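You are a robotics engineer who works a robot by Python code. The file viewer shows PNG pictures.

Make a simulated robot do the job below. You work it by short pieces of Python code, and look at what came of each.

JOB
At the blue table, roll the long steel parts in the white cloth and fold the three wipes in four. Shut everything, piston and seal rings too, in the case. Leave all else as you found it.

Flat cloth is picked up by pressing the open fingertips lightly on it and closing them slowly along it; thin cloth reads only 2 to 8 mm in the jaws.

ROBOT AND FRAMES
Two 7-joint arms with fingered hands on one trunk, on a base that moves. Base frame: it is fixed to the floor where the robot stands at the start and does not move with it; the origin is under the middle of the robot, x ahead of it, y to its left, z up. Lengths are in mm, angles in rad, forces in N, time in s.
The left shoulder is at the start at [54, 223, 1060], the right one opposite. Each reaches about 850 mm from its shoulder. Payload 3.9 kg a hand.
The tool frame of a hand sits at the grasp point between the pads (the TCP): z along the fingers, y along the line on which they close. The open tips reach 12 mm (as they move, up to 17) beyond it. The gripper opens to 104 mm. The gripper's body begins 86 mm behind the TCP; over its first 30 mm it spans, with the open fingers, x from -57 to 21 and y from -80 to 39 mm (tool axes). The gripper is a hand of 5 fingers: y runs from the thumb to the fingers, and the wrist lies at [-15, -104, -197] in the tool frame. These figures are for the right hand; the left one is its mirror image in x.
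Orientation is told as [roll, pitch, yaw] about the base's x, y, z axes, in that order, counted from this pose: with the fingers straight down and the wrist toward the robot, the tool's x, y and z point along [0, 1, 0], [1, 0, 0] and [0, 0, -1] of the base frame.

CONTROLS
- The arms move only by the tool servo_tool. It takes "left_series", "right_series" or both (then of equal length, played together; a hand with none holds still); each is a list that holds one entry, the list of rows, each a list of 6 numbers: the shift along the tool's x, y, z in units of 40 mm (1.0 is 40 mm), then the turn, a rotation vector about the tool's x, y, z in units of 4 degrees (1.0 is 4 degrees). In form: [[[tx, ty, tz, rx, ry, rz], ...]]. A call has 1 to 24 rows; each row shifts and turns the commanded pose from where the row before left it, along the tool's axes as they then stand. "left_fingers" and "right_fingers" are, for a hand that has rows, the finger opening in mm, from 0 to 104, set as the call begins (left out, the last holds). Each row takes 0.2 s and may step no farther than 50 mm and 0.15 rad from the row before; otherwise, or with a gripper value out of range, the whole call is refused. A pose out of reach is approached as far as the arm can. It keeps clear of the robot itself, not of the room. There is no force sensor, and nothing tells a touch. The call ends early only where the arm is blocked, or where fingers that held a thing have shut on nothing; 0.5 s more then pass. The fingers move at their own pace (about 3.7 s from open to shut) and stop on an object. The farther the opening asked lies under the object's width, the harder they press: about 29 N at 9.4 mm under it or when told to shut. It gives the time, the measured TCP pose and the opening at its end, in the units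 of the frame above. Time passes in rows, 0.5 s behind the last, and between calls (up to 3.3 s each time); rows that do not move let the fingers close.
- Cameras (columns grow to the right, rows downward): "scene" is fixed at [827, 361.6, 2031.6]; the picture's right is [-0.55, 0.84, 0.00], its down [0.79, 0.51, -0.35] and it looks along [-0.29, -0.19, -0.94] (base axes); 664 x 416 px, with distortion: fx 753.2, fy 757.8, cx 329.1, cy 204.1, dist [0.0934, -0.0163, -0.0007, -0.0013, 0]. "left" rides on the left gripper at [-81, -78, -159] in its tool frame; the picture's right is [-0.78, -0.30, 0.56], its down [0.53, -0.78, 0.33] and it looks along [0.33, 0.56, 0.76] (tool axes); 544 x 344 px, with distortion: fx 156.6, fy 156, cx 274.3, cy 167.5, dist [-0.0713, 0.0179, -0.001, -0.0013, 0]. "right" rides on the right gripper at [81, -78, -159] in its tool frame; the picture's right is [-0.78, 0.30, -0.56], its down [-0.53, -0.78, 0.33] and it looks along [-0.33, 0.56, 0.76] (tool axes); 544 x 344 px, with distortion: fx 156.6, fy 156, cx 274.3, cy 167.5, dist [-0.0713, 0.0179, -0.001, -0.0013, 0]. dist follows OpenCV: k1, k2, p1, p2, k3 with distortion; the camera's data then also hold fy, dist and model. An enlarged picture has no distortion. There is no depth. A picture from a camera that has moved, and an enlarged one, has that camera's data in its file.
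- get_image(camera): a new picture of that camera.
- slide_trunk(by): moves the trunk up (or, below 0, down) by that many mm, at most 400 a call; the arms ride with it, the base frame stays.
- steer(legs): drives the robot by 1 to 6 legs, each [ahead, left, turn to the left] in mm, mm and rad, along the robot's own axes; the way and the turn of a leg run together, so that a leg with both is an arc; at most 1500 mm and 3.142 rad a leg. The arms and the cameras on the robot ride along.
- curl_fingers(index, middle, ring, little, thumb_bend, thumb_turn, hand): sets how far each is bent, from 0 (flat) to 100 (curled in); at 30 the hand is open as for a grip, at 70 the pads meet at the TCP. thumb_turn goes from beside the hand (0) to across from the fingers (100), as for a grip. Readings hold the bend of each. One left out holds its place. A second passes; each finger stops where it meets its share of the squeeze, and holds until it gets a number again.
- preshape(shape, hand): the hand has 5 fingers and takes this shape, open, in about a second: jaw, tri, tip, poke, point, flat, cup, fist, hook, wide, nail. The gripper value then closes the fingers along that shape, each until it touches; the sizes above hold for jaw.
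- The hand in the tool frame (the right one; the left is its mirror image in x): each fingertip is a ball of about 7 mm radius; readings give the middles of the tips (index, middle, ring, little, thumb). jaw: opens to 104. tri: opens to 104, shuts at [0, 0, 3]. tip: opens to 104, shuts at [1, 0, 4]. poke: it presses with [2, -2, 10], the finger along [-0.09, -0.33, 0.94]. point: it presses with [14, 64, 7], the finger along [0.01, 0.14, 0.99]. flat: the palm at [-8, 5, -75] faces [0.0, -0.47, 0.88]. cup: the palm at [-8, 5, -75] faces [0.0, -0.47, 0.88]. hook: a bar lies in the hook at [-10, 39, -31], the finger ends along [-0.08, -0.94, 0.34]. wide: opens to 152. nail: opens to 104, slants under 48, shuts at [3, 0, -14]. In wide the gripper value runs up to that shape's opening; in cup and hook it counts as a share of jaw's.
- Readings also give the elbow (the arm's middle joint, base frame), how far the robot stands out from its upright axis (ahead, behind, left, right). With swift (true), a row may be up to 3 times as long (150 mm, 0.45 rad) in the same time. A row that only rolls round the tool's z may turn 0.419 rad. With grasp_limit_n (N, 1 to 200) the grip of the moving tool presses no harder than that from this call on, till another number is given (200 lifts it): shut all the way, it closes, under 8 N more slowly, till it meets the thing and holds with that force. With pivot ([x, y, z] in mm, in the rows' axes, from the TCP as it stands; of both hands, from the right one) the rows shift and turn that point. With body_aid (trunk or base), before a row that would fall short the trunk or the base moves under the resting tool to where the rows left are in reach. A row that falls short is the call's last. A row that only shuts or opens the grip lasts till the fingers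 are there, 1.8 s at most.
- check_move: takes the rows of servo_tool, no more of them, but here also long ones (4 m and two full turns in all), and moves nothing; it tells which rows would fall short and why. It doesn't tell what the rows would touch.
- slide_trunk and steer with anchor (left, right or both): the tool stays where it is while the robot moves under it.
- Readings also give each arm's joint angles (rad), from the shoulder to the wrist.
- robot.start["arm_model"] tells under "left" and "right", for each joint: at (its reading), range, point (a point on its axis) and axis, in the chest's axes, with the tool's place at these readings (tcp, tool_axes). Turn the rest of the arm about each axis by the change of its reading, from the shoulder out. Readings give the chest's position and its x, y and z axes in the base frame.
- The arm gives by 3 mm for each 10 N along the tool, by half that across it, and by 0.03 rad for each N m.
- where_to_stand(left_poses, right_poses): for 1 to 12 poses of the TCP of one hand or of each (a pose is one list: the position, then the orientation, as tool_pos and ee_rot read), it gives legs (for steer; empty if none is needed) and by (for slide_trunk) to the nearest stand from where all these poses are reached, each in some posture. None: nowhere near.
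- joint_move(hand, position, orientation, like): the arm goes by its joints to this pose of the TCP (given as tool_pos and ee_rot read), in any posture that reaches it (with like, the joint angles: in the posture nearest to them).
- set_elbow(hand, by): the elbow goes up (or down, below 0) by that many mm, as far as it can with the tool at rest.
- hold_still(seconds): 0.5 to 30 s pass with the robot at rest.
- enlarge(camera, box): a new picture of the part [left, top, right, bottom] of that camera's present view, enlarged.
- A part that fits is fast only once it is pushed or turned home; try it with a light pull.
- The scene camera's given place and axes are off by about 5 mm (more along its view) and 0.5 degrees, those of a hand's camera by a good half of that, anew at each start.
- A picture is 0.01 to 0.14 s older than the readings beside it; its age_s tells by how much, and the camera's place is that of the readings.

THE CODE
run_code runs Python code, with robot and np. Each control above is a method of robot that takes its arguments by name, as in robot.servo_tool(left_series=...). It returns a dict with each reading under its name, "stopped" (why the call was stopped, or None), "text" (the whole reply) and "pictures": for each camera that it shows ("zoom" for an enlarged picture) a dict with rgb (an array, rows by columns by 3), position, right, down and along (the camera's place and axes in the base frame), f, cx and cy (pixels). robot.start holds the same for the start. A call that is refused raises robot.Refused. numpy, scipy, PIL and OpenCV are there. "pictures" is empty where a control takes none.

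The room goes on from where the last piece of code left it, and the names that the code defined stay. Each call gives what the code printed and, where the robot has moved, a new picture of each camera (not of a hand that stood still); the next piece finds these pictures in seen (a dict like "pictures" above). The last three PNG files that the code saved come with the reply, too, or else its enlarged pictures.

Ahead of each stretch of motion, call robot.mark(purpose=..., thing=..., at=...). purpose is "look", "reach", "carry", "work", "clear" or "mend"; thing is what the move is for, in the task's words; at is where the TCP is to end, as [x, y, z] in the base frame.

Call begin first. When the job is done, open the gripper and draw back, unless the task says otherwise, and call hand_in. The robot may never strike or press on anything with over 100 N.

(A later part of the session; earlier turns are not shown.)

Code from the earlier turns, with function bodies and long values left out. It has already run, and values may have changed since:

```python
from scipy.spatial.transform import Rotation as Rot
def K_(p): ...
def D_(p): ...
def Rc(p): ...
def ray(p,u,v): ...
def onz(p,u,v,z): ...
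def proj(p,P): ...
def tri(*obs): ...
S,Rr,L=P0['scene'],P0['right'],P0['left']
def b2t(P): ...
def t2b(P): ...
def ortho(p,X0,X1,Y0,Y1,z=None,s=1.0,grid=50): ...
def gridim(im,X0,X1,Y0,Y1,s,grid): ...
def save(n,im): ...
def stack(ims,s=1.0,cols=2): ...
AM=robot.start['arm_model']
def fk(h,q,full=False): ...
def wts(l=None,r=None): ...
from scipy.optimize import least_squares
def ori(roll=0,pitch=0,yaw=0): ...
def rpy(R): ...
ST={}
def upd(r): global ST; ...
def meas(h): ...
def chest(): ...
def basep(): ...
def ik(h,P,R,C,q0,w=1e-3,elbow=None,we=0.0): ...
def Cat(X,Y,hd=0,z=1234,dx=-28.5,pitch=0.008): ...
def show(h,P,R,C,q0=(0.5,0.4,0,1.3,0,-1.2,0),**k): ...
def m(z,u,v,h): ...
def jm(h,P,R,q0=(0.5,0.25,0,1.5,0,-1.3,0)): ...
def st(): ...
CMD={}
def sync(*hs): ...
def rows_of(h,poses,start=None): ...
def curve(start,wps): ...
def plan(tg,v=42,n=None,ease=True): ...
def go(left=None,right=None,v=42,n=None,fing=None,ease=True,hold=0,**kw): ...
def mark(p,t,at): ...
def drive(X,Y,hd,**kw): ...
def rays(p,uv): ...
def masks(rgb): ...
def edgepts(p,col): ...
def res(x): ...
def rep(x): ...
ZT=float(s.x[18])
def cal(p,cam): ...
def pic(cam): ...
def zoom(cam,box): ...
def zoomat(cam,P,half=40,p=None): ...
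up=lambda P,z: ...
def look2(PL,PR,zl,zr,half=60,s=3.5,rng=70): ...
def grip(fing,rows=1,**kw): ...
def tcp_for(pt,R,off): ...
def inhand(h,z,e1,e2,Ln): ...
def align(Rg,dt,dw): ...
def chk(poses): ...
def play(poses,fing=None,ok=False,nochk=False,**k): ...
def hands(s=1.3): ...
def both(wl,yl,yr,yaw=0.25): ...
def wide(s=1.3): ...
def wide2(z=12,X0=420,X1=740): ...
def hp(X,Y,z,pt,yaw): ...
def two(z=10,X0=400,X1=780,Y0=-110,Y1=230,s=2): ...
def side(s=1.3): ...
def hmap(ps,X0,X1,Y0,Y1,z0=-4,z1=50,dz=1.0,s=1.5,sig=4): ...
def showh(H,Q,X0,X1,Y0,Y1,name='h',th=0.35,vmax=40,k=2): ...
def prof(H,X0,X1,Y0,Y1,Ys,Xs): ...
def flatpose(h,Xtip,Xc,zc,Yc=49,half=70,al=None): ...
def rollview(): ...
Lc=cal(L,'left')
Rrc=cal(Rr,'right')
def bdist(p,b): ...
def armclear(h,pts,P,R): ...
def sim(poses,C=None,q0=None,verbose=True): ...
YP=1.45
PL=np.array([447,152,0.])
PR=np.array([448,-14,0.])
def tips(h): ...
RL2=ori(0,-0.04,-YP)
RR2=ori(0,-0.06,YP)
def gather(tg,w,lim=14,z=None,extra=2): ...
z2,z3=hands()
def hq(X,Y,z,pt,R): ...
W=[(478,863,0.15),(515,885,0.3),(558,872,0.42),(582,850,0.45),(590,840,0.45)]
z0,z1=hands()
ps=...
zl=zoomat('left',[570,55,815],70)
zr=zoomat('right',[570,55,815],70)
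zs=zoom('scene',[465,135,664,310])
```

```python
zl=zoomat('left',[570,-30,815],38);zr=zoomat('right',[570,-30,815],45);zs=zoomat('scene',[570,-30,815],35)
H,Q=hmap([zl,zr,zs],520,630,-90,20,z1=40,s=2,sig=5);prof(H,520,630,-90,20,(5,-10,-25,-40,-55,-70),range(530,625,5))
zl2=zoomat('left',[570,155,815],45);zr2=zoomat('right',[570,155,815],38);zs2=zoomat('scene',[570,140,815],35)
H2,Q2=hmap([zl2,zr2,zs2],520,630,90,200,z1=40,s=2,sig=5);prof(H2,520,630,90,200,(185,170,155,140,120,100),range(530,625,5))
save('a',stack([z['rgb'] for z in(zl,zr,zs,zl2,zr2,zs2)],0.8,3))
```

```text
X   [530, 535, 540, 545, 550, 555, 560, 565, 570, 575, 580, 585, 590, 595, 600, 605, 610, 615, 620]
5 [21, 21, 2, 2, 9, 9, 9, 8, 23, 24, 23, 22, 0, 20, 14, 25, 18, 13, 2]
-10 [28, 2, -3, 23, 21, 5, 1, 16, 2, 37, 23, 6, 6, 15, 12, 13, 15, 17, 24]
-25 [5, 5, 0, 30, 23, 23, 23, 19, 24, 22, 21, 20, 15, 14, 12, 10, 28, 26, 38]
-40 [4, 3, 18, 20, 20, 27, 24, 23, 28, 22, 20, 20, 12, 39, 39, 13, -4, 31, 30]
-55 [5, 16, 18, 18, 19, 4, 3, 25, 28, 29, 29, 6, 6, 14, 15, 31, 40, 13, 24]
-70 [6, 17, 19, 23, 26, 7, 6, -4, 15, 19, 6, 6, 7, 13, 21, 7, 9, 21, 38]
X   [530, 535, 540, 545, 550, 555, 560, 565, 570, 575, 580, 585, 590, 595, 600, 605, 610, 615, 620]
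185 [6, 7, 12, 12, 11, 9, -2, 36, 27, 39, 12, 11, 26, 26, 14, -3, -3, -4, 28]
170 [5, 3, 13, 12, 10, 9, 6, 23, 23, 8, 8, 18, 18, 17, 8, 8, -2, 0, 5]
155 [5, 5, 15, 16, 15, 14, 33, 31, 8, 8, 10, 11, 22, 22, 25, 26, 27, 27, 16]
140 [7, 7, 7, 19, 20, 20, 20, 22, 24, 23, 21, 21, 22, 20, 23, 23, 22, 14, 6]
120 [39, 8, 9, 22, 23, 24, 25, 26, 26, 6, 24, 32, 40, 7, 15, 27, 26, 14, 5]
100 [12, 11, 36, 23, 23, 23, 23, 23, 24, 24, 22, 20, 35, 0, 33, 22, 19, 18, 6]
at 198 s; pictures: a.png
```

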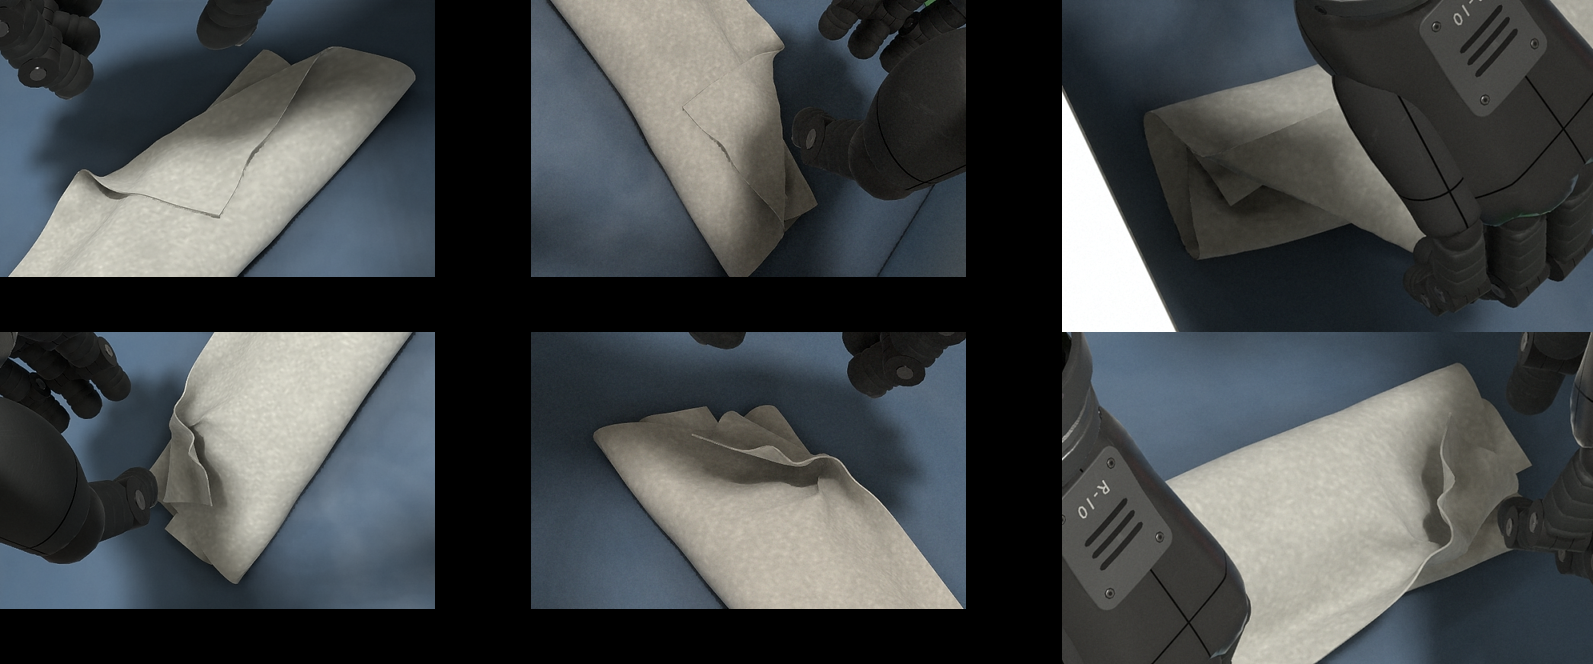

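```python
sync()
RL=ori(0,0,-0.45);RR=ori(0,0,0.45)
mark('work','white cloth roll',[625,200,820])
r=go(left=[([548,138,858],RL),([546,138,837],RL),([560,156,832],RL),([582,176,826],RL),([606,192,820],RL),([626,204,819],RL),([630,204,850],RL)],
     right=[([556,-16,858],RR),([556,-16,834.5],RR),([572,-27,833],RR),([594,-42,827],RR),([614,-55,818],RR),([638,-66,816],RR),([640,-60,850],RR)],v=13,fing={'left':6,'right':6})
zl=zoomat('left',[570,100,815],80);zr=zoomat('right',[570,10,815],80);zs=zoom('scene',[465,135,664,310])
save('a',stack([zl['rgb'],zr['rgb']],1.4,2))
two(z=15,X0=480,X1=680)
save('o2',ortho(zs,480,680,-110,220,z=ZT+15,s=2.6,grid=20))
```

```text
left at [629.2 204.7 850.5] [ 0.     0.003 -0.449] err [-0.8  0.7  0.5] w 6.5 q [ 1.05  0.75 -1.25  1.7   0.85 -0.98  0.55] elb [ 336.  486. 1064.]
right at [639.9 -59.8 849.5] [-0.003  0.004  0.455] err [-0.1  0.2 -0.5] w 4.6 q [ 1.26  0.67 -1.54  1.64  0.88 -0.88  0.71] elb [ 371. -356. 1103.]
at 202 s; pictures: scene, right, left, a.png, o1.png, o2.png
```

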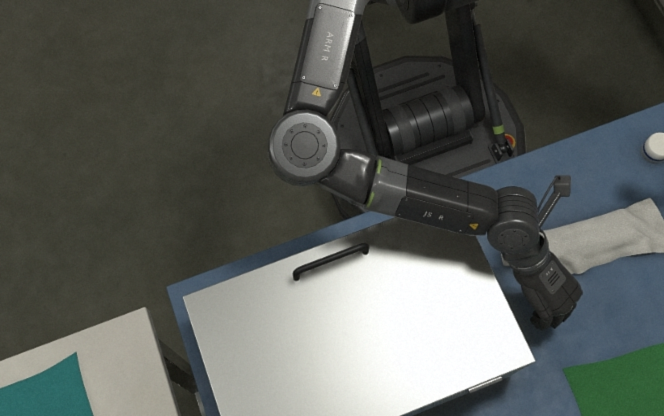

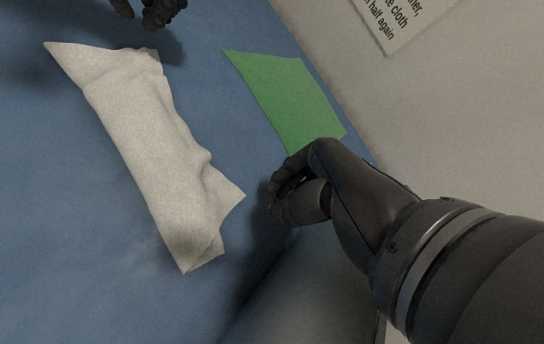

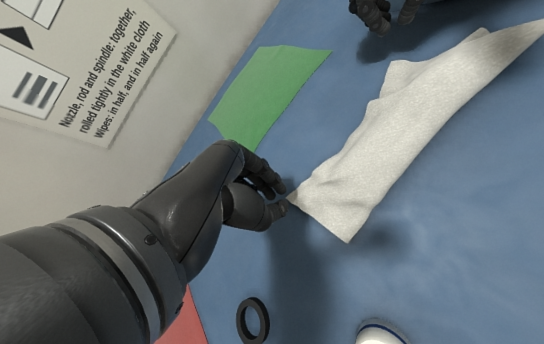

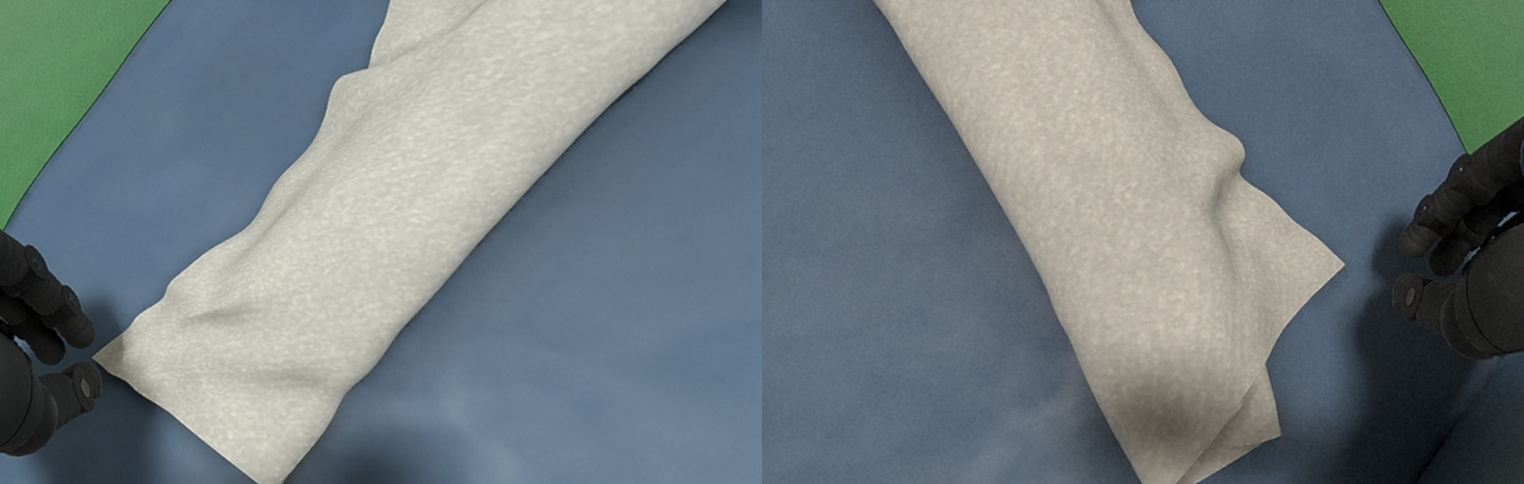

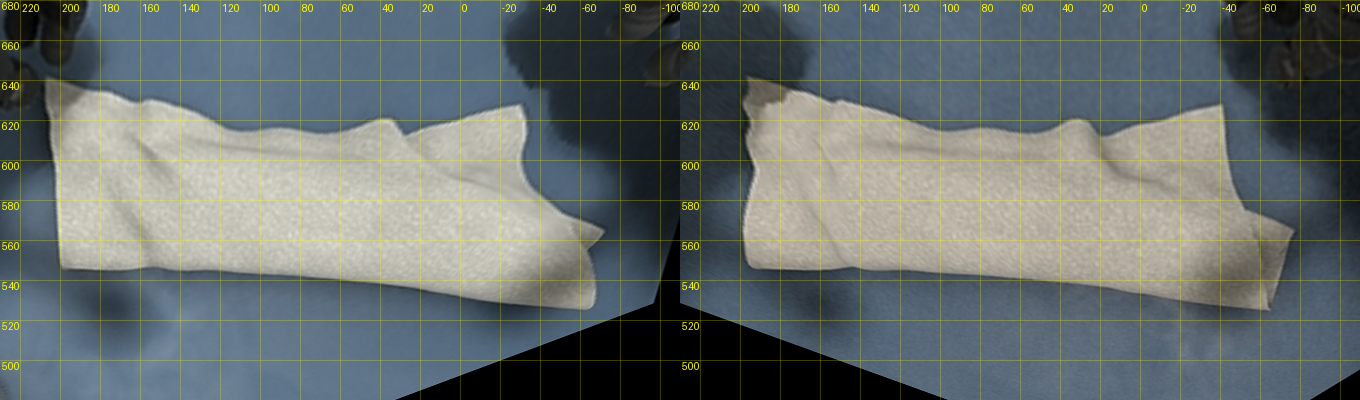

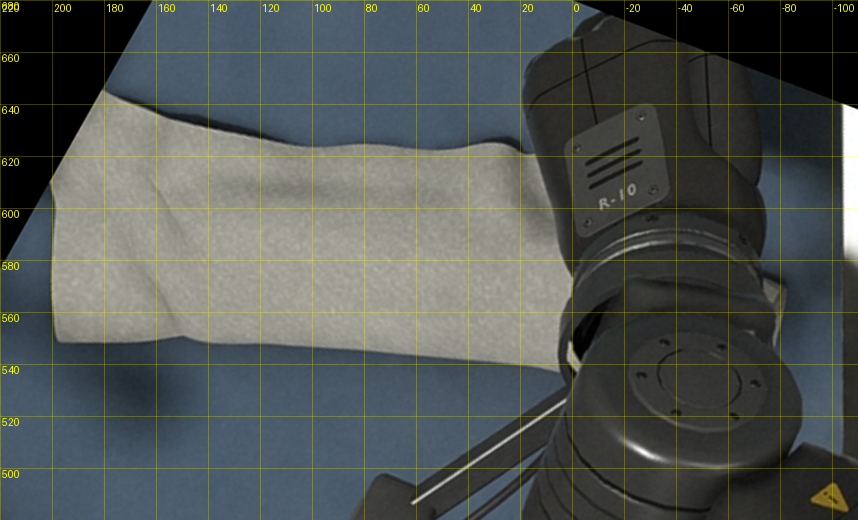

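```python
zh=zoom('scene',[275,225,390,297]);zg=zoom('scene',[440,335,560,410])
save('a',stack([zh['rgb'],zg['rgb']],1.1,2))
save('b',stack([Rr['rgb'][95:175,140:280],L['rgb'][45:125,310:450]],5,2))
```

```text
at 202 s; pictures: a.png, b.png
```

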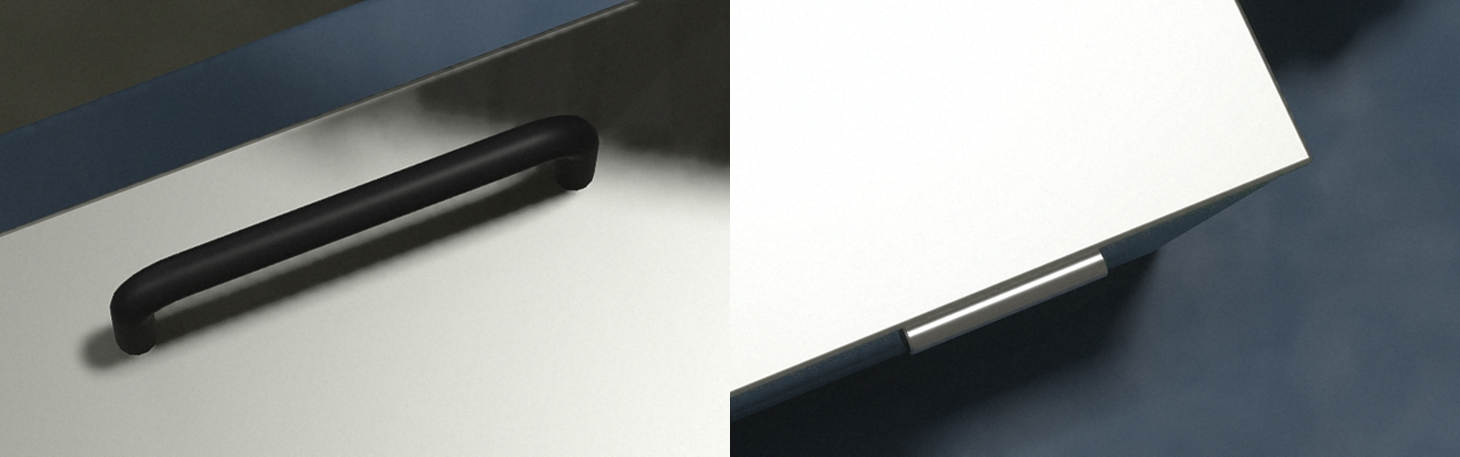

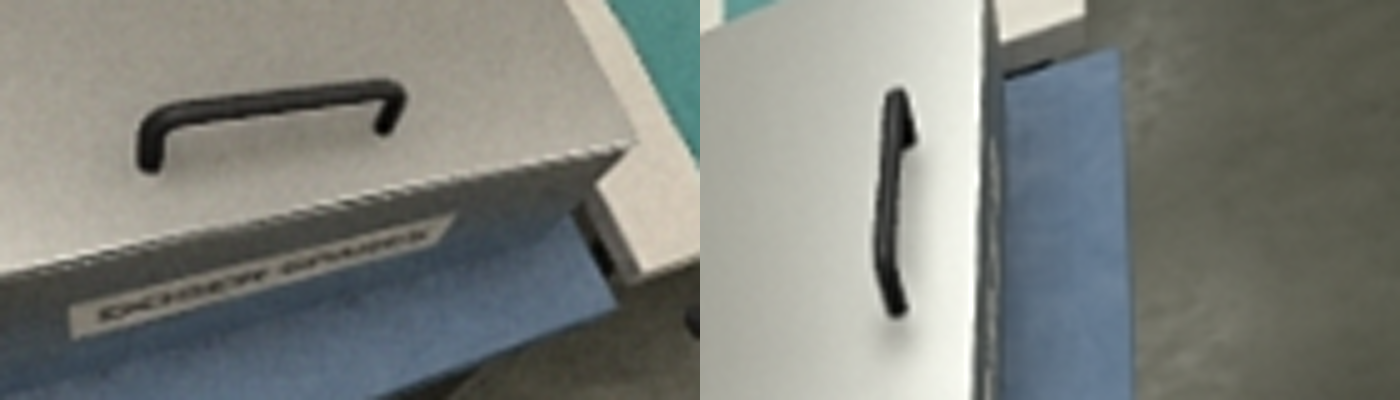

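```python
def plane(p,a,b):
    o,d1=ray(p,*a);_,d2=ray(p,*b);n=np.cross(d1,d2);return b2t(n/np.linalg.norm(n)),b2t(o)
pl=[plane(zh,(200/1.1,260/1.1),(530/1.1,142/1.1)),plane(Rrc,(179.6,116.6),(211.6,113.0)),plane(Lc,(310+(892-700)/5-.4,45+130/5-.4),(310+(885-700)/5-.4,45+250/5-.4))]
for Y in(-320,-410):
    A=np.array([[n[0],n[2]] for n,o in pl]);b=np.array([n@o-n[1]*Y for n,o in pl]);x=np.linalg.lstsq(A,b,rcond=None)[0];print(Y,x+[0,2],A@x-b)
for o in(((zh,577/1.1,178/1.1),(Rrc,169.6,128.2),(Lc,349,106.8)),((zh,134/1.1,342/1.1),(Rrc,216.6,120.6),(Lc,351.4,72.5))):
    X,e=tri(*o);print(b2t(X)+[0,0,2],e)
print(b2t(onz(zg,277/1.1,302/1.1,934)),b2t(onz(zg,578/1.1,157/1.1,936)),b2t(onz(zh,300/1.1,125/1.1,936)))
```

```text
-320 [497.171 981.135] [-0.41   0.584  0.912]
-410 [496.893 981.765] [ 0.098 -0.14  -0.219]
[ 498.263 -308.624  941.835] [1.7, 1.0, 0.8]
[ 498.084 -420.264  943.21 ] [1.9, 0.8, 1.2]
[ 736.387 -220.391  934.   ] [ 731.403 -141.018  936.   ] [ 462.605 -363.695  936.   ]
at 202 s; pictures: none, as the robot has not moved
```

```python
HG=np.array([735,-364.5,938.]);BAR=np.array([497.5,-364.5,981.])
def Ry(a): return Rot.from_euler('y',a).as_matrix()
def lidpose(a,rel=None,yb=75,zb=-15):
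    rel=np.interp(a,[0,0.5,1.3,2.0],[-1.25,-1.3,-1.55,-1.65]) if rel is None else rel
    B=HG+Ry(a)@(BAR-HG);R=ori(0,a+rel,0)
    return (B-R@np.array([-11,yb,zb]),R)
Pin,Rin=lidpose(0,yb=81)
appr=[([600,-50,930],ori(0,-0.15,0.35)),([500,-110,1000],ori(0,-0.45,0.2)),([420,-250,985],ori(0,-0.9,0.05)),(Pin+[-70,10,22],ori(0,-1.2,0)),(Pin+[-48,0,4],Rin)]
p=plan({'right':appr},v=44);print(len(p['right']),Pin)
q=sim(p)
arc=[lidpose(a) for a in np.radians(np.arange(0,116,8))]
for a,ps in zip(np.arange(0,116,8),arc):
    qq,e,pts=ik('right',*ps,chest(),q['right'],w=2e-3);q={'right':qq};print(a,ps[0].round(),qq.round(2),round(e,1),pts[3].round())
c=robot.check_move(right_series=[rows_of('right',p['right'][1::2]+[(Pin,Rin)]+arc[1:])[:24]]);print(c['text'])
```

```text
14 [ 486.194 -353.5    899.402]
right q [-0.79  0.71  0.18  1.93  0.82  0.76 -0.14] elb [ -50. -385. 1007.] ikerr 49.8 {'case': 26, 'handle': 79, 'table': 85}
0 [ 488. -354.  905.] [-0.61  0.71  0.13  1.87  0.85  0.66 -0.17] 0.0 [ -13. -386.  980.]
8 [ 487. -354.  940.] [-0.69  0.67  0.32  2.07  0.95  0.35 -0.23] 0.0 [ -34. -379.  987.]
16 [ 491. -354.  974.] [-0.88  0.94  0.43  2.22  1.78  0.4  -0.84] 0.0 [ -18. -440. 1061.]
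24 [ 499. -354. 1007.] [-1.15  1.13  0.75  2.31  2.35  0.45 -1.17] 0.0 [   6. -473. 1128.]
32 [ 512. -354. 1038.] [-1.15  1.18  0.9   2.34  2.86  0.45 -1.56] 9.7 [  20. -479. 1136.]
40 [ 531. -354. 1066.] [-1.15  1.26  0.93  2.31  2.86  0.48 -1.51] 36.5 [  43. -487. 1146.]
48 [ 553. -354. 1090.] [-1.15  1.34  0.97  2.25  2.86  0.47 -1.45] 62.0 [  67. -493. 1157.]
56 [ 578. -354. 1111.] [-1.15  1.42  1.    2.16  2.86  0.42 -1.38] 85.7 [  92. -497. 1168.]
64 [ 605. -354. 1129.] [-1.15  1.51  1.03  2.02  2.86  0.3  -1.3 ] 106.9 [ 119. -498. 1179.]
72 [ 635. -354. 1142.] [-0.26  2.57 -0.16  1.78  2.72 -0.1  -0.17] 0.0 [ 213. -352. 1446.]
80 [ 665. -354. 1152.] [-0.38  2.57 -0.02  1.56  2.63 -0.35 -0.07] 0.0 [ 245. -350. 1434.]
88 [ 695. -354. 1158.] [-0.55  2.57  0.15  1.28  2.59 -0.62 -0.06] 0.0 [ 285. -347. 1410.]
96 [ 727. -354. 1160.] [-0.8   2.57  0.45  0.92  2.46 -0.94 -0.05] 0.0 [ 335. -342. 1367.]
104 [ 758. -354. 1158.] [-1.15  2.57  1.26  0.55  1.83 -1.3  -0.04] 11.9 [ 383. -334. 1293.]
112 [ 788. -354. 1151.] [-1.15  2.57  1.2   0.58  1.87 -1.25 -0.02] 48.1 [ 384. -334. 1292.]
right hand would fall short: row 3, 4, 5, 6, 7, 8, 9, 10, 11, 21, 22 (row 3: joint 4 at its end (1 is at the shoulder); short by 19.0 mm and 0.052 rad; no clear posture reaches the last pose from here; it does with the base 200.0 mm ahead and 0.0 to the left; it does with the tool turned by [0.419, -0.297, 0.0] rad about the base axes; with body_aid the robot looks for a place from which the rows are in reach)
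right fingertips at the last pose, as now bent (base frame): [[744.0, 449.0, 1145.0], [757.0, 439.0, 1145.0], [772.0, 430.0, 1147.0], [788.0, 427.0, 1159.0], [737.0, 429.0, 1152.0]]
at 202 s; pictures: scene
```

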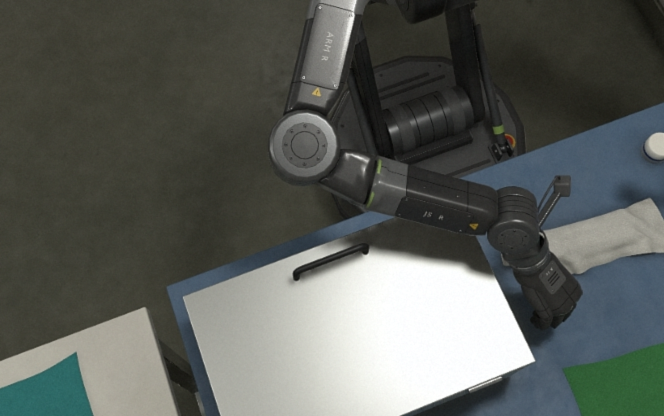

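```python
def lidpose(a,rel=None):
    rel=np.interp(a,[0,1.0,1.6,2.0],[0.3,-0.55,-1.05,-1.12]) if rel is None else rel
    B=HG+Ry(a)@(BAR-HG);R=ori(0,a+rel,0)
    return (B-R@np.array([-6,0,-3]),R)
def chestat(X,Y,hd,z):
    f=(1235-z)/170;return Cat(X,Y,hd,z,dx=-26+42*max(f,0)**1.4,pitch=0.008+0.147*max(f,0))
print(chest(),chestat(*basep(),1192))
res_=[]
for X,Y,hd in[(230,60,0.3),(260,50,0.15),(280,0,0),(250,0,0.2),(220,0,0.35),(280,80,0.2),(250,-50,0.2)]:
  for z in(1192,1260):
    C=chestat(X,Y,hd,z);q=np.array([1.3,1.0,-1.3,2.0,1.0,-1.3,0.9]);mx=0;rows=[]
    for a in np.radians(np.arange(0,116,10)):
        q,e,pts=ik('right',*lidpose(a),C,q,w=2e-3);rows.append((round(e),q.copy(),pts[3]))
    print((X,Y,hd,z),[r_[0] for r_ in rows],rows[0][1].round(1),rows[5][1].round(1),rows[-2][1].round(1),rows[-2][2].round())
```

```text
(array([  79.151,   54.866, 1191.3  ]), array([[ 1.   ,  0.002,  0.03 ],
       [-0.002,  1.   ,  0.   ],
       [-0.03 , -0.   ,  1.   ]])) (array([  78.984,   53.999, 1192.   ]), array([[ 0.999,  0.004,  0.045],
       [-0.004,  1.   , -0.   ],
       [-0.045,  0.   ,  0.999]]))
(230, 60, 0.3, 1192) [0, 0, 0, 0, 0, 0, 0, 0, 0, 0, 0, 29] [ 1.5  2.4 -1.5  2.4  1.5 -1.2  0.3] [ 1.3  1.8 -0.7  1.9  1.7 -1.9  0.4] [ 2.1  0.9 -1.9  0.6  1.6 -1.9 -0.1] [ 573. -328. 1288.]
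(230, 60, 0.3, 1260) [0, 0, 0, 0, 0, 0, 0, 0, 0, 0, 0, 22] [ 1.2  2.3 -1.7  2.4  1.3 -0.8  0.4] [ 1.1  1.9 -0.9  2.   1.7 -1.5  0.4] [ 1.6  1.  -1.   0.7  1.1 -2.  -0.1] [ 576. -342. 1273.]
(260, 50, 0.15, 1192) [0, 0, 0, 0, 0, 0, 0, 0, 0, 0, 0, 26] [ 1.5  2.3 -1.5  2.5  1.5 -1.2  0.4] [ 1.5  1.6 -0.8  1.9  1.7 -2.   0.5] [ 1.9  0.8 -1.4  0.6  1.4 -2.  -0. ] [ 577. -348. 1270.]
(260, 50, 0.15, 1260) [0, 0, 0, 0, 0, 0, 0, 0, 0, 0, 0, 19] [ 1.2  2.2 -1.6  2.4  1.2 -0.9  0.5] [ 1.3  1.7 -1.   2.   1.6 -1.7  0.5] [ 1.6  0.8 -1.1  0.8  1.2 -2.   0. ] [ 572. -363. 1281.]
(280, 0, 0, 1192) [12, 1, 0, 0, 0, 0, 0, 0, 0, 0, 1, 44] [ 0.   2.6 -0.7  2.5  1.8 -0.2  0.6] [ 0.1  2.5 -0.1  2.   2.4 -1.   0.2] [-1.2  2.6  1.4  0.7  1.7 -1.9  0.1] [ 566. -387. 1292.]
(280, 0, 0, 1260) [4, 1, 0, 0, 0, 0, 0, 0, 0, 0, 0, 45] [ 0.4  2.  -0.9  2.5  1.1 -0.7  1. ] [-0.1  2.2  0.1  2.1  2.  -1.1  0.5] [-1.1  2.6  1.   0.8  2.1 -1.6  0.1] [ 555. -390. 1369.]
(250, 0, 0.2, 1192) [15, 4, 0, 0, 0, 0, 0, 0, 0, 0, 0, 18] [ 0.3  2.6 -1.   2.5  1.8 -0.2  0.4] [ 0.3  2.5 -0.3  2.   2.4 -1.1  0.2] [-0.8  2.6  0.2  0.8  2.6 -1.6 -0.1] [ 556. -346. 1370.]
(250, 0, 0.2, 1260) [7, 5, 0, 0, 0, 0, 0, 0, 0, 0, 0, 18] [ 0.4  2.2 -1.2  2.5  1.  -0.5  1.1] [ 0.2  2.4 -0.4  2.1  2.1 -0.9  0.4] [-0.9  2.5  0.2  0.9  2.5 -1.4 -0. ] [ 557. -359. 1420.]
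(220, 0, 0.35, 1192) [10, 0, 0, 0, 0, 0, 0, 0, 0, 0, 0, 17] [ 0.6  2.6 -1.2  2.5  1.7 -0.4  0.5] [ 0.5  2.4 -0.5  2.   2.2 -1.2  0.3] [-0.7  2.4  0.1  0.8  2.5 -1.6 -0.1] [ 556. -341. 1366.]
(220, 0, 0.35, 1260) [3, 0, 0, 0, 0, 0, 0, 0, 0, 0, 0, 10] [ 1.   2.3 -1.6  2.5  1.1 -0.8  0.8] [ 0.9  2.  -0.7  2.1  1.8 -1.4  0.6] [ 1.6  1.  -1.   0.9  1.2 -2.   0.1] [ 578. -396. 1267.]
(280, 80, 0.2, 1192) [0, 0, 0, 0, 0, 0, 0, 0, 0, 0, 0, 14] [ 1.5  2.5 -1.5  2.4  1.6 -1.2  0.2] [ 1.3  1.8 -0.7  1.9  1.8 -1.8  0.4] [ 2.1  1.  -1.8  0.8  1.6 -1.9  0. ] [ 571. -354. 1284.]
(280, 80, 0.2, 1260) [0, 0, 0, 0, 0, 0, 0, 0, 0, 0, 0, 7] [ 1.2  2.4 -1.7  2.4  1.3 -0.8  0.3] [ 1.1  1.9 -0.9  2.   1.7 -1.5  0.4] [ 1.6  1.  -1.   0.9  1.2 -2.   0. ] [ 577. -363. 1267.]
(250, -50, 0.2, 1192) [38, 25, 4, 0, 0, 0, 0, 0, 0, 0, 0, 16] [ 0.1  2.6 -0.8  2.5  2.  -0.3  0.4] [ 0.2  2.5 -0.2  2.1  2.4 -1.   0.4] [-0.7  2.6  0.4  0.9  2.5 -1.6  0.1] [ 555. -394. 1373.]
(250, -50, 0.2, 1260) [29, 25, 12, 0, 0, 0, 0, 0, 0, 0, 0, 16] [-0.1  2.3 -0.7  2.5  0.8 -0.4  1.5] [ 0.1  2.5 -0.2  2.2  2.2 -0.8  0.5] [-0.8  2.6  0.3  1.   2.5 -1.4  0.1] [ 559. -395. 1429.]
at 202 s; pictures: none, as the robot has not moved
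```

```python
def ikm(h,P,R,C,q0):
    c,A=C;Pc=A.T@(np.array(P)-c);Rcx=A.T@R;lo,hi=np.array(AM[h]['range']).T;mid=(lo+hi)/2;hw=(hi-lo)/2
    def f(q):
        p,a=fk(h,q);return np.r_[p-Pc,200*Rot.from_matrix(a@Rcx.T).as_rotvec(),1.0*((q-mid)/hw)**5,0.05*(q-q0)]
    s=least_squares(f,np.clip(q0,lo+1e-3,hi-1e-3),bounds=(lo,hi));p,a,pts=fk(h,s.x,True)
    return s.x,np.linalg.norm(s.fun[:6]),c+pts@A.T,np.minimum(s.x-lo,hi-s.x)
def lidpose(a,rel=None):
    rel=np.interp(a,[0,1.0,1.6,2.0],[0.45,-0.55,-1.05,-1.12]) if rel is None else rel
    B=HG+Ry(a)@(BAR-HG);R=ori(0,a+rel,0)
    return (B-R@np.array([-6,0,-3]),R)
for X,Y,hd,z in[(280,90,0.2,1235),(280,110,0.3,1235),(280,110,0.3,1270),(290,60,0.3,1270),(260,-300,0.0,1235),(230,-330,0.3,1235),(230,-330,0.3,1270),(240,-280,0.4,1270)]:
    C=chestat(X,Y,hd,z);q=np.array([1.3,1.5,-1.3,2.0,1.0,-1.3,0.7]);rows=[]
    for a in np.radians([0,20,40,60,80,90,100,108]):
        q,e,pts,m=ikm('right',*lidpose(a),C,q);rows.append((round(e),round(float(m.min()),2),int(m.argmin())+1))
    print((X,Y,hd,z),rows,q.round(1))
save('o1',ortho(Rrc,100,1200,-900,0,z=0,s=0.7,grid=100))
```

```text
(280, 90, 0.2, 1235) [(0, 0.2, 4), (0, 0.26, 4), (0, 0.44, 4), (0, 0.52, 2), (0, 0.52, 2), (0, 0.47, 2), (0, 0.3, 2), (6, 0.0, 1)] [-1.2  2.5  0.1  0.3  2.8 -1.7 -0.4]
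(280, 110, 0.3, 1235) [(0, 0.11, 2), (0, 0.18, 2), (0, 0.33, 2), (0, 0.45, 2), (0, 0.52, 2), (0, 0.5, 6), (0, 0.4, 6), (0, 0.02, 1)] [-1.1  2.3  0.5  0.3  2.3 -1.8 -0.4]
(280, 110, 0.3, 1270) [(0, 0.21, 2), (0, 0.17, 2), (0, 0.34, 2), (0, 0.48, 2), (0, 0.57, 2), (0, 0.56, 6), (0, 0.47, 2), (0, 0.05, 1)] [-1.1  2.3  0.5  0.4  2.3 -1.7 -0.3]
(290, 60, 0.3, 1270) [(0, 0.09, 4), (0, 0.12, 4), (0, 0.27, 4), (0, 0.48, 2), (0, 0.56, 2), (0, 0.57, 2), (0, 0.48, 2), (0, 0.25, 1)] [-0.9  2.2  0.4  0.8  2.2 -1.6 -0.1]
(260, -300, 0.0, 1235) [(0, 0.11, 4), (0, 0.2, 4), (0, 0.42, 4), (0, 0.54, 6), (0, 0.47, 6), (0, 0.43, 6), (0, 0.27, 6), (27, 0.09, 4)] [ 1.8 -0.2 -1.7  0.1  1.8 -1.8  0.3]
(230, -330, 0.3, 1235) [(0, 0.05, 4), (0, 0.13, 4), (0, 0.34, 4), (0, 0.47, 6), (0, 0.43, 6), (0, 0.41, 6), (0, 0.32, 6), (6, 0.1, 4)] [ 1.8  0.1 -1.7  0.1  1.8 -1.9  0.4]
(230, -330, 0.3, 1270) [(0, 0.07, 4), (0, 0.12, 4), (0, 0.3, 4), (0, 0.5, 6), (0, 0.47, 6), (0, 0.45, 6), (0, 0.37, 6), (1, 0.11, 4)] [ 1.7  0.1 -1.7  0.1  1.8 -1.8  0.4]
(240, -280, 0.4, 1270) [(26, 0.0, 4), (17, 0.0, 4), (0, 0.11, 4), (0, 0.4, 4), (0, 0.42, 6), (0, 0.42, 6), (0, 0.37, 6), (0, 0.3, 6)] [ 1.9  0.6 -1.9  0.9  2.  -1.7  0.6]
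at 202 s; pictures: o1.png
```

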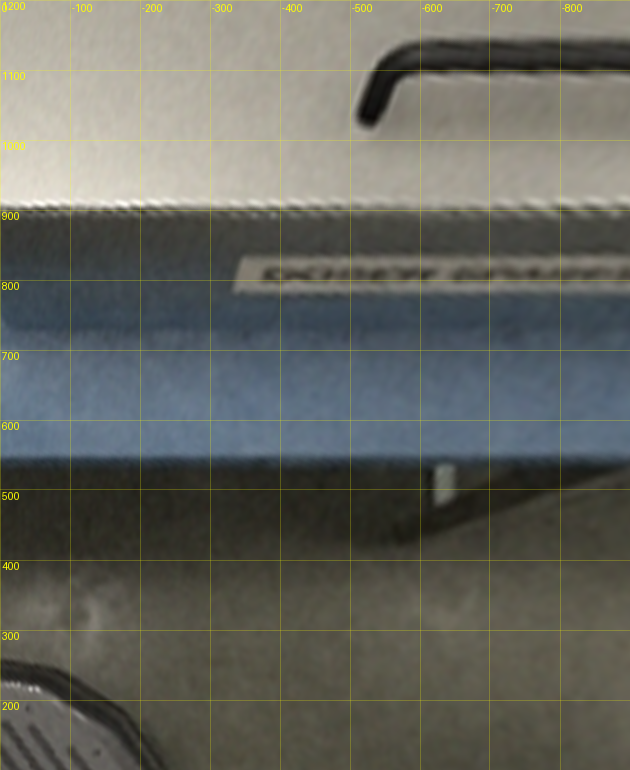

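```python
mark('reach','case lid',[832,119,910])
r=upd(robot.slide_trunk(by=62));st()
assert ST['right_elbow'][2]>1080
r=drive(280,85,0.27)
Pg,Rg=lidpose(0)
appr=[([720,-60,1020],ori(0,0.15,0.35)),([580,-270,1065],ori(0,0.4,0.1)),(Pg+[12,0,45],Rg)]
p=plan({'right':appr},v=46);print(len(p['right']));sim(p)
arc=[lidpose(a) for a in np.radians(np.arange(0,111,10))]
c=robot.check_move(right_series=[rows_of('right',p['right'][::-1][::2][::-1]+arc)]);print(c['text'])
```

```text
left [629.4 205.1 911.5] [ 0.     0.003 -0.449] w 6.2 q [ 0.79  0.64 -0.89  1.66  0.76 -1.13  0.34] elb [ 313.  459. 1070.]
right [639.5 -59.5 910.7] [-0.003  0.005  0.455] w 4.6 q [ 0.9   0.57 -1.04  1.6   0.76 -1.1   0.43] elb [ 338. -332. 1084.]
base [98.911 53.834 -0.004] chest [  72.   55. 1254.] out [600.0, 320.0, 480.0, 460.0] t 203.8 stopped None
left [750.8 373.  912.2] [ 0.     0.003 -0.177] w 6.2 q [ 0.79  0.64 -0.89  1.67  0.76 -1.13  0.35] elb [ 378.  533. 1070.]
right [831.3 121.2 911.8] [-0.003  0.004  0.727] w 4.9 q [ 0.9   0.57 -1.04  1.61  0.76 -1.1   0.44] elb [ 614. -222. 1084.]
base [281.394  87.      0.269] chest [ 254.   79. 1254.] out [600.0, 320.0, 480.0, 460.0] t 206.1 stopped None
15
right q [ 1.03  2.4  -1.43  2.33  1.66 -0.93  0.21] elb [ 227. -406. 1375.] ikerr 0.0 {'case': 70, 'handle': 77}
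right hand would fall short: row 20 (row 20: joint 1 at its end (1 is at the shoulder); short by 5.0 mm and 0.017 rad; no clear posture reaches the last pose from here; it does with the base 100.0 mm ahead and 0.0 to the left; it does with the tool turned by [0.209, -0.157, 0.0] rad about the base axes; with body_aid the robot looks for a place from which the rows are in reach)
right fingertips at the last pose, as now bent (base frame): [[785.0, 495.0, 1135.0], [799.0, 485.0, 1135.0], [814.0, 478.0, 1136.0], [833.0, 478.0, 1143.0], [782.0, 480.0, 1151.0]]
at 206 s; pictures: scene, right, left
```

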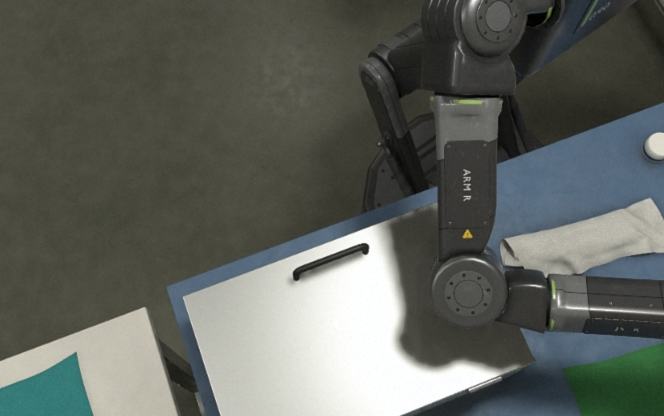

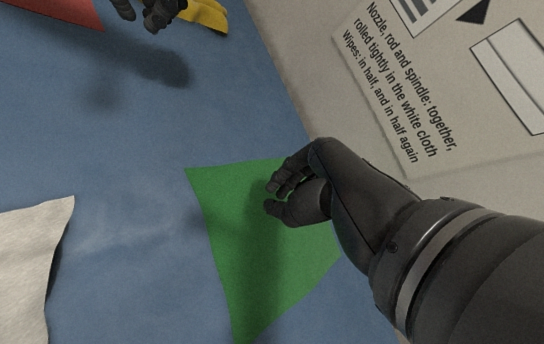

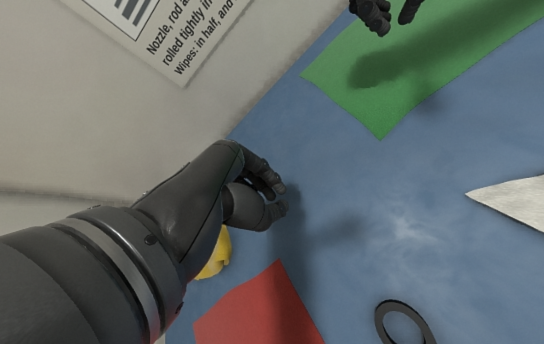

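```python
def lidpose(a,rel=None):
    rel=np.interp(a,[0,1.0,1.6,2.0],[0.45,-0.55,-1.02,-1.1]) if rel is None else rel
    B=HG+Ry(a)@(BAR-HG);R=ori(0,a+rel,0)
    return (B-R@np.array([-6,0,-6.5]),R)
Pg,Rg=lidpose(0)
mark('reach','case handle',Pg)
p=plan({'right':appr},v=46);p['right']+=[(Pg+[6,0,22],Rg),(Pg+[2,0,7],Rg),(Pg+[0,0,-1],Rg)]
r=play(p,fing={'right':42},grasp_limit_n=200);print(tips('right'))
zb=zoom('right',[200,125,330,265]);save('a',stack([zb['rgb']],1.5,1))
```

```text
right at [ 494.9 -359.3  973.7] [0.003 0.445 0.001] err [ 0.3 -0.8 -0.4] w 39.7 q [ 0.94  2.35 -1.6   2.32  1.5  -0.72  0.29] elb [ 248. -411. 1382.]
[[ 518.7 -353.4  958.1]
 [ 518.3 -369.9  958.5]
 [ 521.9 -386.6  960.7]
 [ 527.1 -402.7  971.5]
 [ 467.1 -359.5  982.3]]
at 211 s; pictures: scene, right, a.png
```

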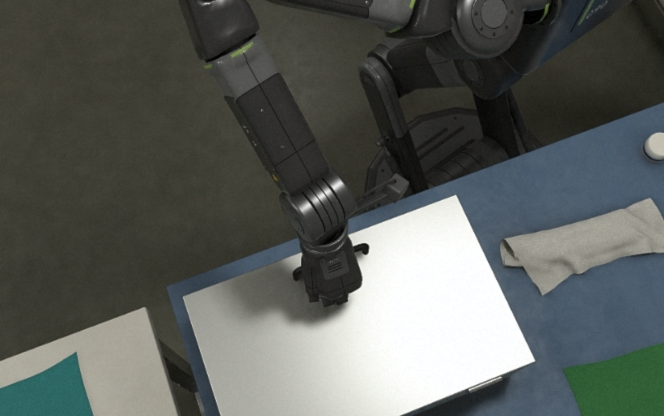

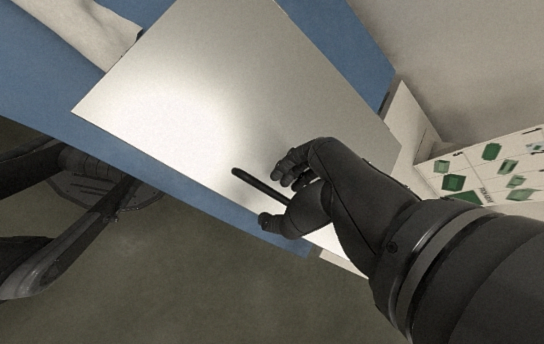

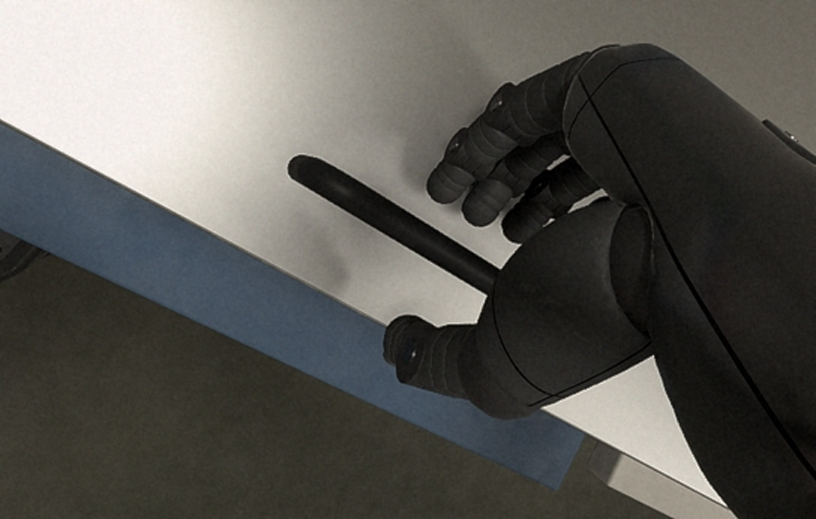

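```python
r=grip({'right':0},grasp_limit_n=22);print(ST['right_fingertips'])
mark('work','case lid',lidpose(np.radians(20))[0])
r=play({'right':[lidpose(np.radians(a)) for a in(1.5,5,10,15,20)]});print(ST['right_fingertips'])
zb=zoom('right',[200,125,330,265]);save('a',stack([zb['rgb']],1.5,1))
```

```text
right at [ 493.6 -359.6  972.8] [0.002 0.447 0.008] err [-1.1 -1.1 -1.3] w 1.1 q [ 0.94  2.35 -1.6   2.33  1.5  -0.72  0.28] elb [ 248. -411. 1382.]
[[4.9, 3.0, 1.6], [-10.6, 1.5, 2.3], [-28.3, 3.9, 1.2], [-43.0, 6.8, -11.1], [0.3, -6.8, 1.8]]
right at [ 521.9 -359.7 1052.9] [0.005 0.447 0.013] err [-1.8 -1.2 -0.9] w 0.0 q [ 0.93  2.41 -1.29  2.29  1.79 -0.95  0.17] elb [ 238. -399. 1398.]
[[6.9, 3.3, 2.6], [-10.6, -0.4, 1.5], [-27.1, 2.1, -0.1], [-42.2, 6.8, -11.4], [0.0, -5.4, 2.2]]
at 214 s; pictures: scene, right, a.png
```

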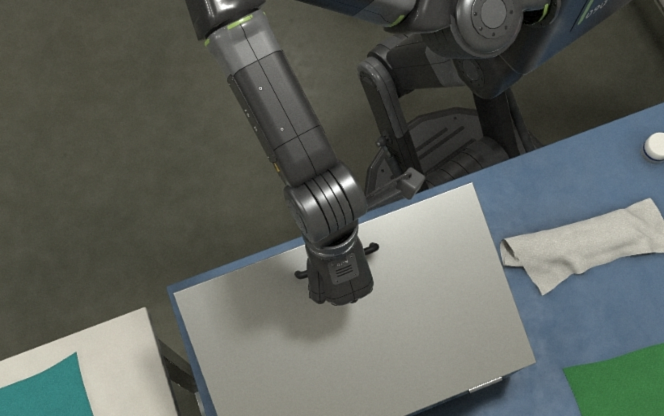

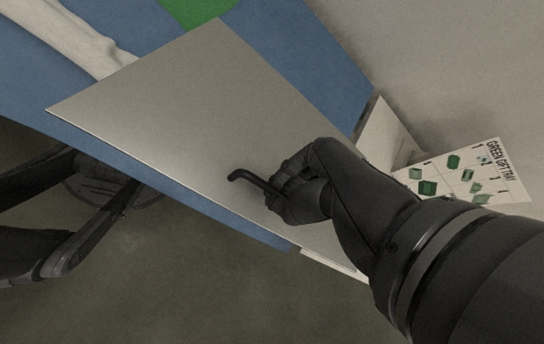

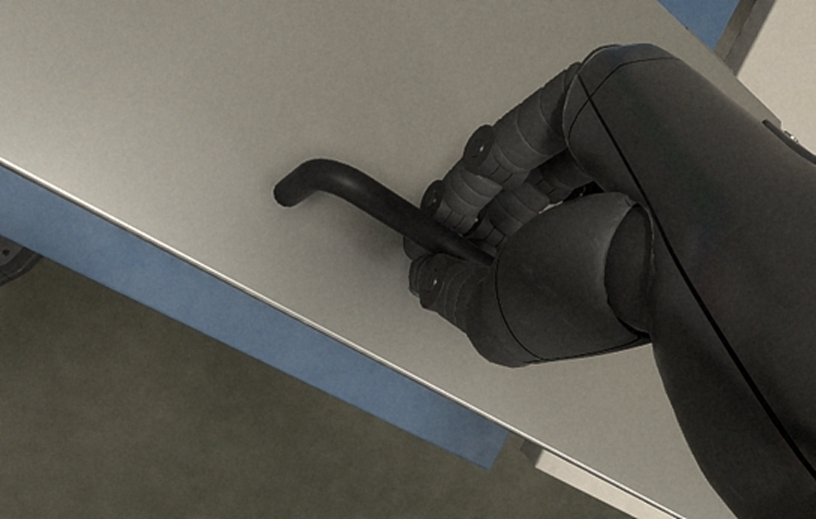

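```python
import inspect
st()
print(CMD)
```

```text
left [749.5 371.2 913.5] [ 0.002  0.002 -0.177] w 6.2 q [ 0.79  0.63 -0.89  1.66  0.76 -1.13  0.34] elb [ 379.  532. 1071.]
right [ 521.9 -359.7 1052.9] [0.005 0.447 0.013] w 0.0 q [ 0.93  2.41 -1.29  2.29  1.79 -0.95  0.17] elb [ 238. -399. 1398.]
base [281.312  86.942   0.269] chest [ 251.   76. 1254.] out [590.0, 320.0, 480.0, 570.0] t 214.0 stopped None
{'left': (array([750.822, 373.019, 912.2  ]), array([[ 0.176,  0.984, -0.003],
       [ 0.984, -0.176,  0.001],
       [ 0.   , -0.003, -1.   ]])), 'right': (array([ 523.703, -358.5  , 1053.784]), array([[ 0.   ,  0.9  , -0.435],
       [ 1.   ,  0.   ,  0.   ],
       [ 0.   , -0.435, -0.9  ]]))}
at 214 s; pictures: none, as the robot has not moved
```

```python
mark('work','case lid',lidpose(np.radians(90))[0])
r=play({'right':[lidpose(np.radians(a)) for a in [24,29,35,41,47,53,59,65,71,77,82,86,89,90]]})
st()
```

```text
right at [ 775.6 -359.3 1167.3] [0.016 0.579 0.01 ] err [ 1.1 -0.8 -2.7] w 0.0 q [-0.32  2.03  0.2   1.3   2.04 -1.48  0.11] elb [ 491. -390. 1390.]
left [751.5 371.3 912.5] [ 0.002  0.003 -0.177] w 6.2 q [ 0.79  0.64 -0.89  1.66  0.77 -1.13  0.34] elb [ 377.  534. 1070.]
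right [ 775.6 -359.3 1167.3] [0.016 0.579 0.01 ] w 0.0 q [-0.32  2.03  0.2   1.3   2.04 -1.48  0.11] elb [ 491. -390. 1390.]
base [281.231  86.884   0.269] chest [ 254.   75. 1254.] out [590.0, 320.0, 480.0, 640.0] t 217.2 stopped None
at 217 s; pictures: scene, right
```

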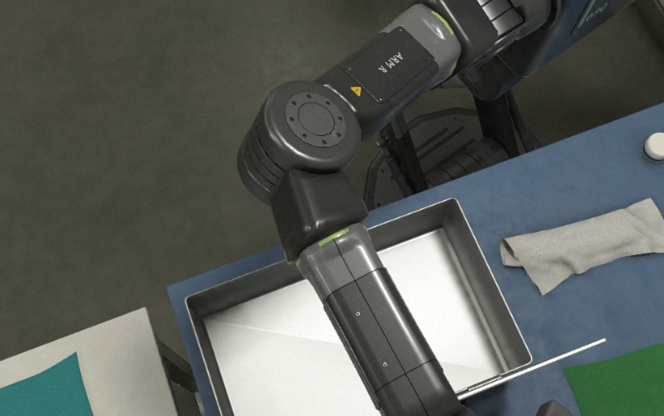

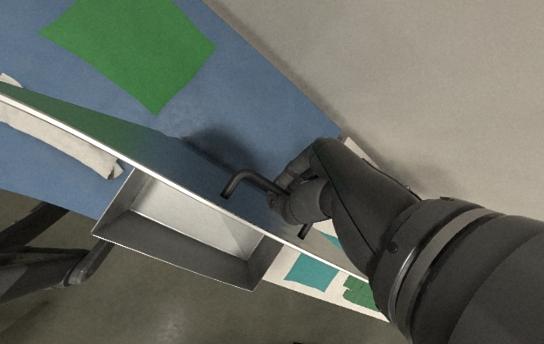

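```python
ps=[lidpose(np.radians(a)) for a in [93,96,98.5,100]]
r=play({'right':ps})
print(lidpose(np.radians(100))[0], meas('right')[0])
za=zoom('right',[150,100,400,300]);save('a',za['rgb'])
```

```text
right at [ 813.5 -359.3 1157.2] [0.018 0.702 0.013] err [-0.9 -0.8 -2.2] w 0.0 q [-0.72  2.19  0.35  0.94  2.22 -1.55 -0.06] elb [ 558. -341. 1389.]
[ 814.419 -358.5   1159.438] [ 813.524 -359.33  1157.2  ]
at 218 s; pictures: scene, right, a.png
```

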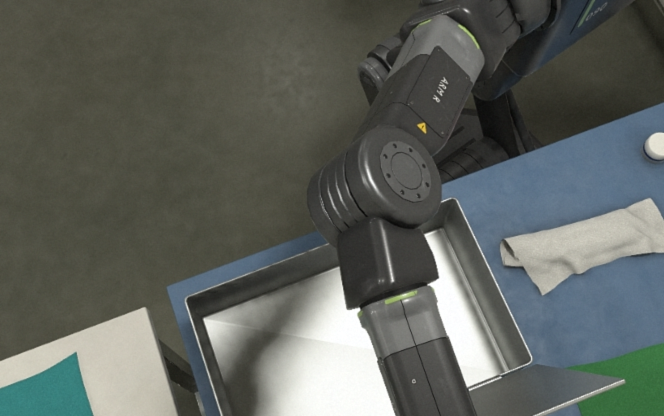

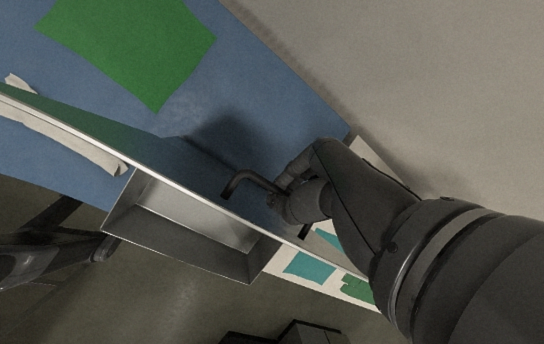

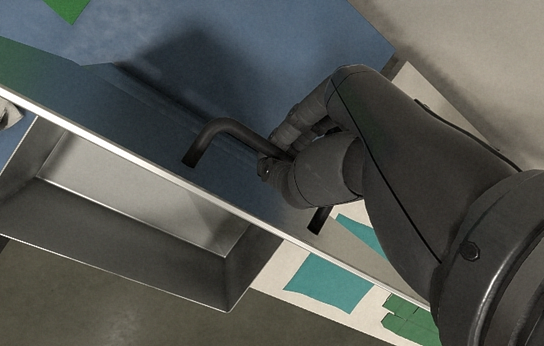

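```python
for rel in [None,-1.15,-1.25]:
    ps=[lidpose(np.radians(a),None if rel is None else np.interp(a,[100,106],[-1.05,rel])) for a in [102,104,106,108,110,112,115]]
    r=robot.check_move(right_series=[rows_of('right',ps)])
    print(rel,r['text'][:600])
```

```text
None right hand would fall short: row 5, 6, 7 (row 5: joint 1 at its end (1 is at the shoulder); short by 6.0 mm and 0.017 rad; no clear posture reaches the last pose from here; it does with the base 71.0 mm ahead and -71.0 to the left; it does with the tool turned by [0.419, -0.297, 0.0] rad about the base axes; with body_aid the robot looks for a place from which the rows are in reach)
right fingertips at the last pose, as now bent (base frame): [[795.0, 501.0, 1126.0], [805.0, 493.0, 1129.0], [819.0, 485.0, 1129.0], [840.0, 487.0, 1130.0], [795.0, 497.0, 1134.0]]
-1.15 right hand would fall short: row 6, 7 (row 6: joint 1 at its end (1 is at the shoulder); short by 6.0 mm and 0.035 rad; no clear posture reaches the last pose from here; it does with the base 100.0 mm ahead and 0.0 to the left; it does with the tool turned by [0.419, -0.297, 0.0] rad about the base axes; with body_aid the robot looks for a place from which the rows are in reach)
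right fingertips at the last pose, as now bent (base frame): [[795.0, 502.0, 1126.0], [805.0, 493.0, 1129.0], [819.0, 485.0, 1129.0], [840.0, 488.0, 1131.0], [795.0, 497.0, 1133.0]]
-1.25 right hand would fall short: row 7 (row 7: joint 1 at its end (1 is at the shoulder); short by 6.0 mm and 0.035 rad; no clear posture reaches the last pose from here; it does with the base 100.0 mm ahead and 0.0 to the left; it does with the tool turned by [0.209, -0.157, 0.0] rad about the base axes; with body_aid the robot looks for a place from which the rows are in reach)
right fingertips at the last pose, as now bent (base frame): [[795.0, 503.0, 1125.0], [805.0, 494.0, 1128.0], [819.0, 486.0, 1128.0], [840.0, 488.0, 1132.0], [795.0, 497.0, 1132.0]]
at 218 s; pictures: scene
```

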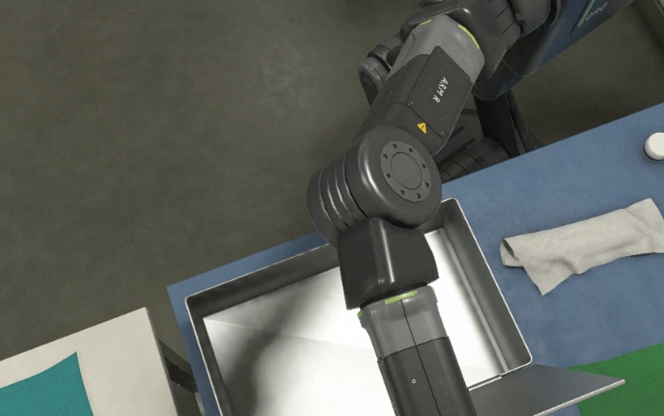

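```python
ps=[lidpose(np.radians(a)) for a in [102,103.7,105]]
r=play({'right':ps})
za=zoom('right',[150,100,400,300]);save('a',za['rgb'])
```

```text
right at [ 833.  -359.3 1152.1] [0.012 0.766 0.011] err [-0.5 -0.8  0.5] w 0.0 q [-0.94  2.29  0.42  0.67  2.31 -1.64 -0.18] elb [ 599. -308. 1369.]
at 219 s; pictures: scene, right, a.png
```

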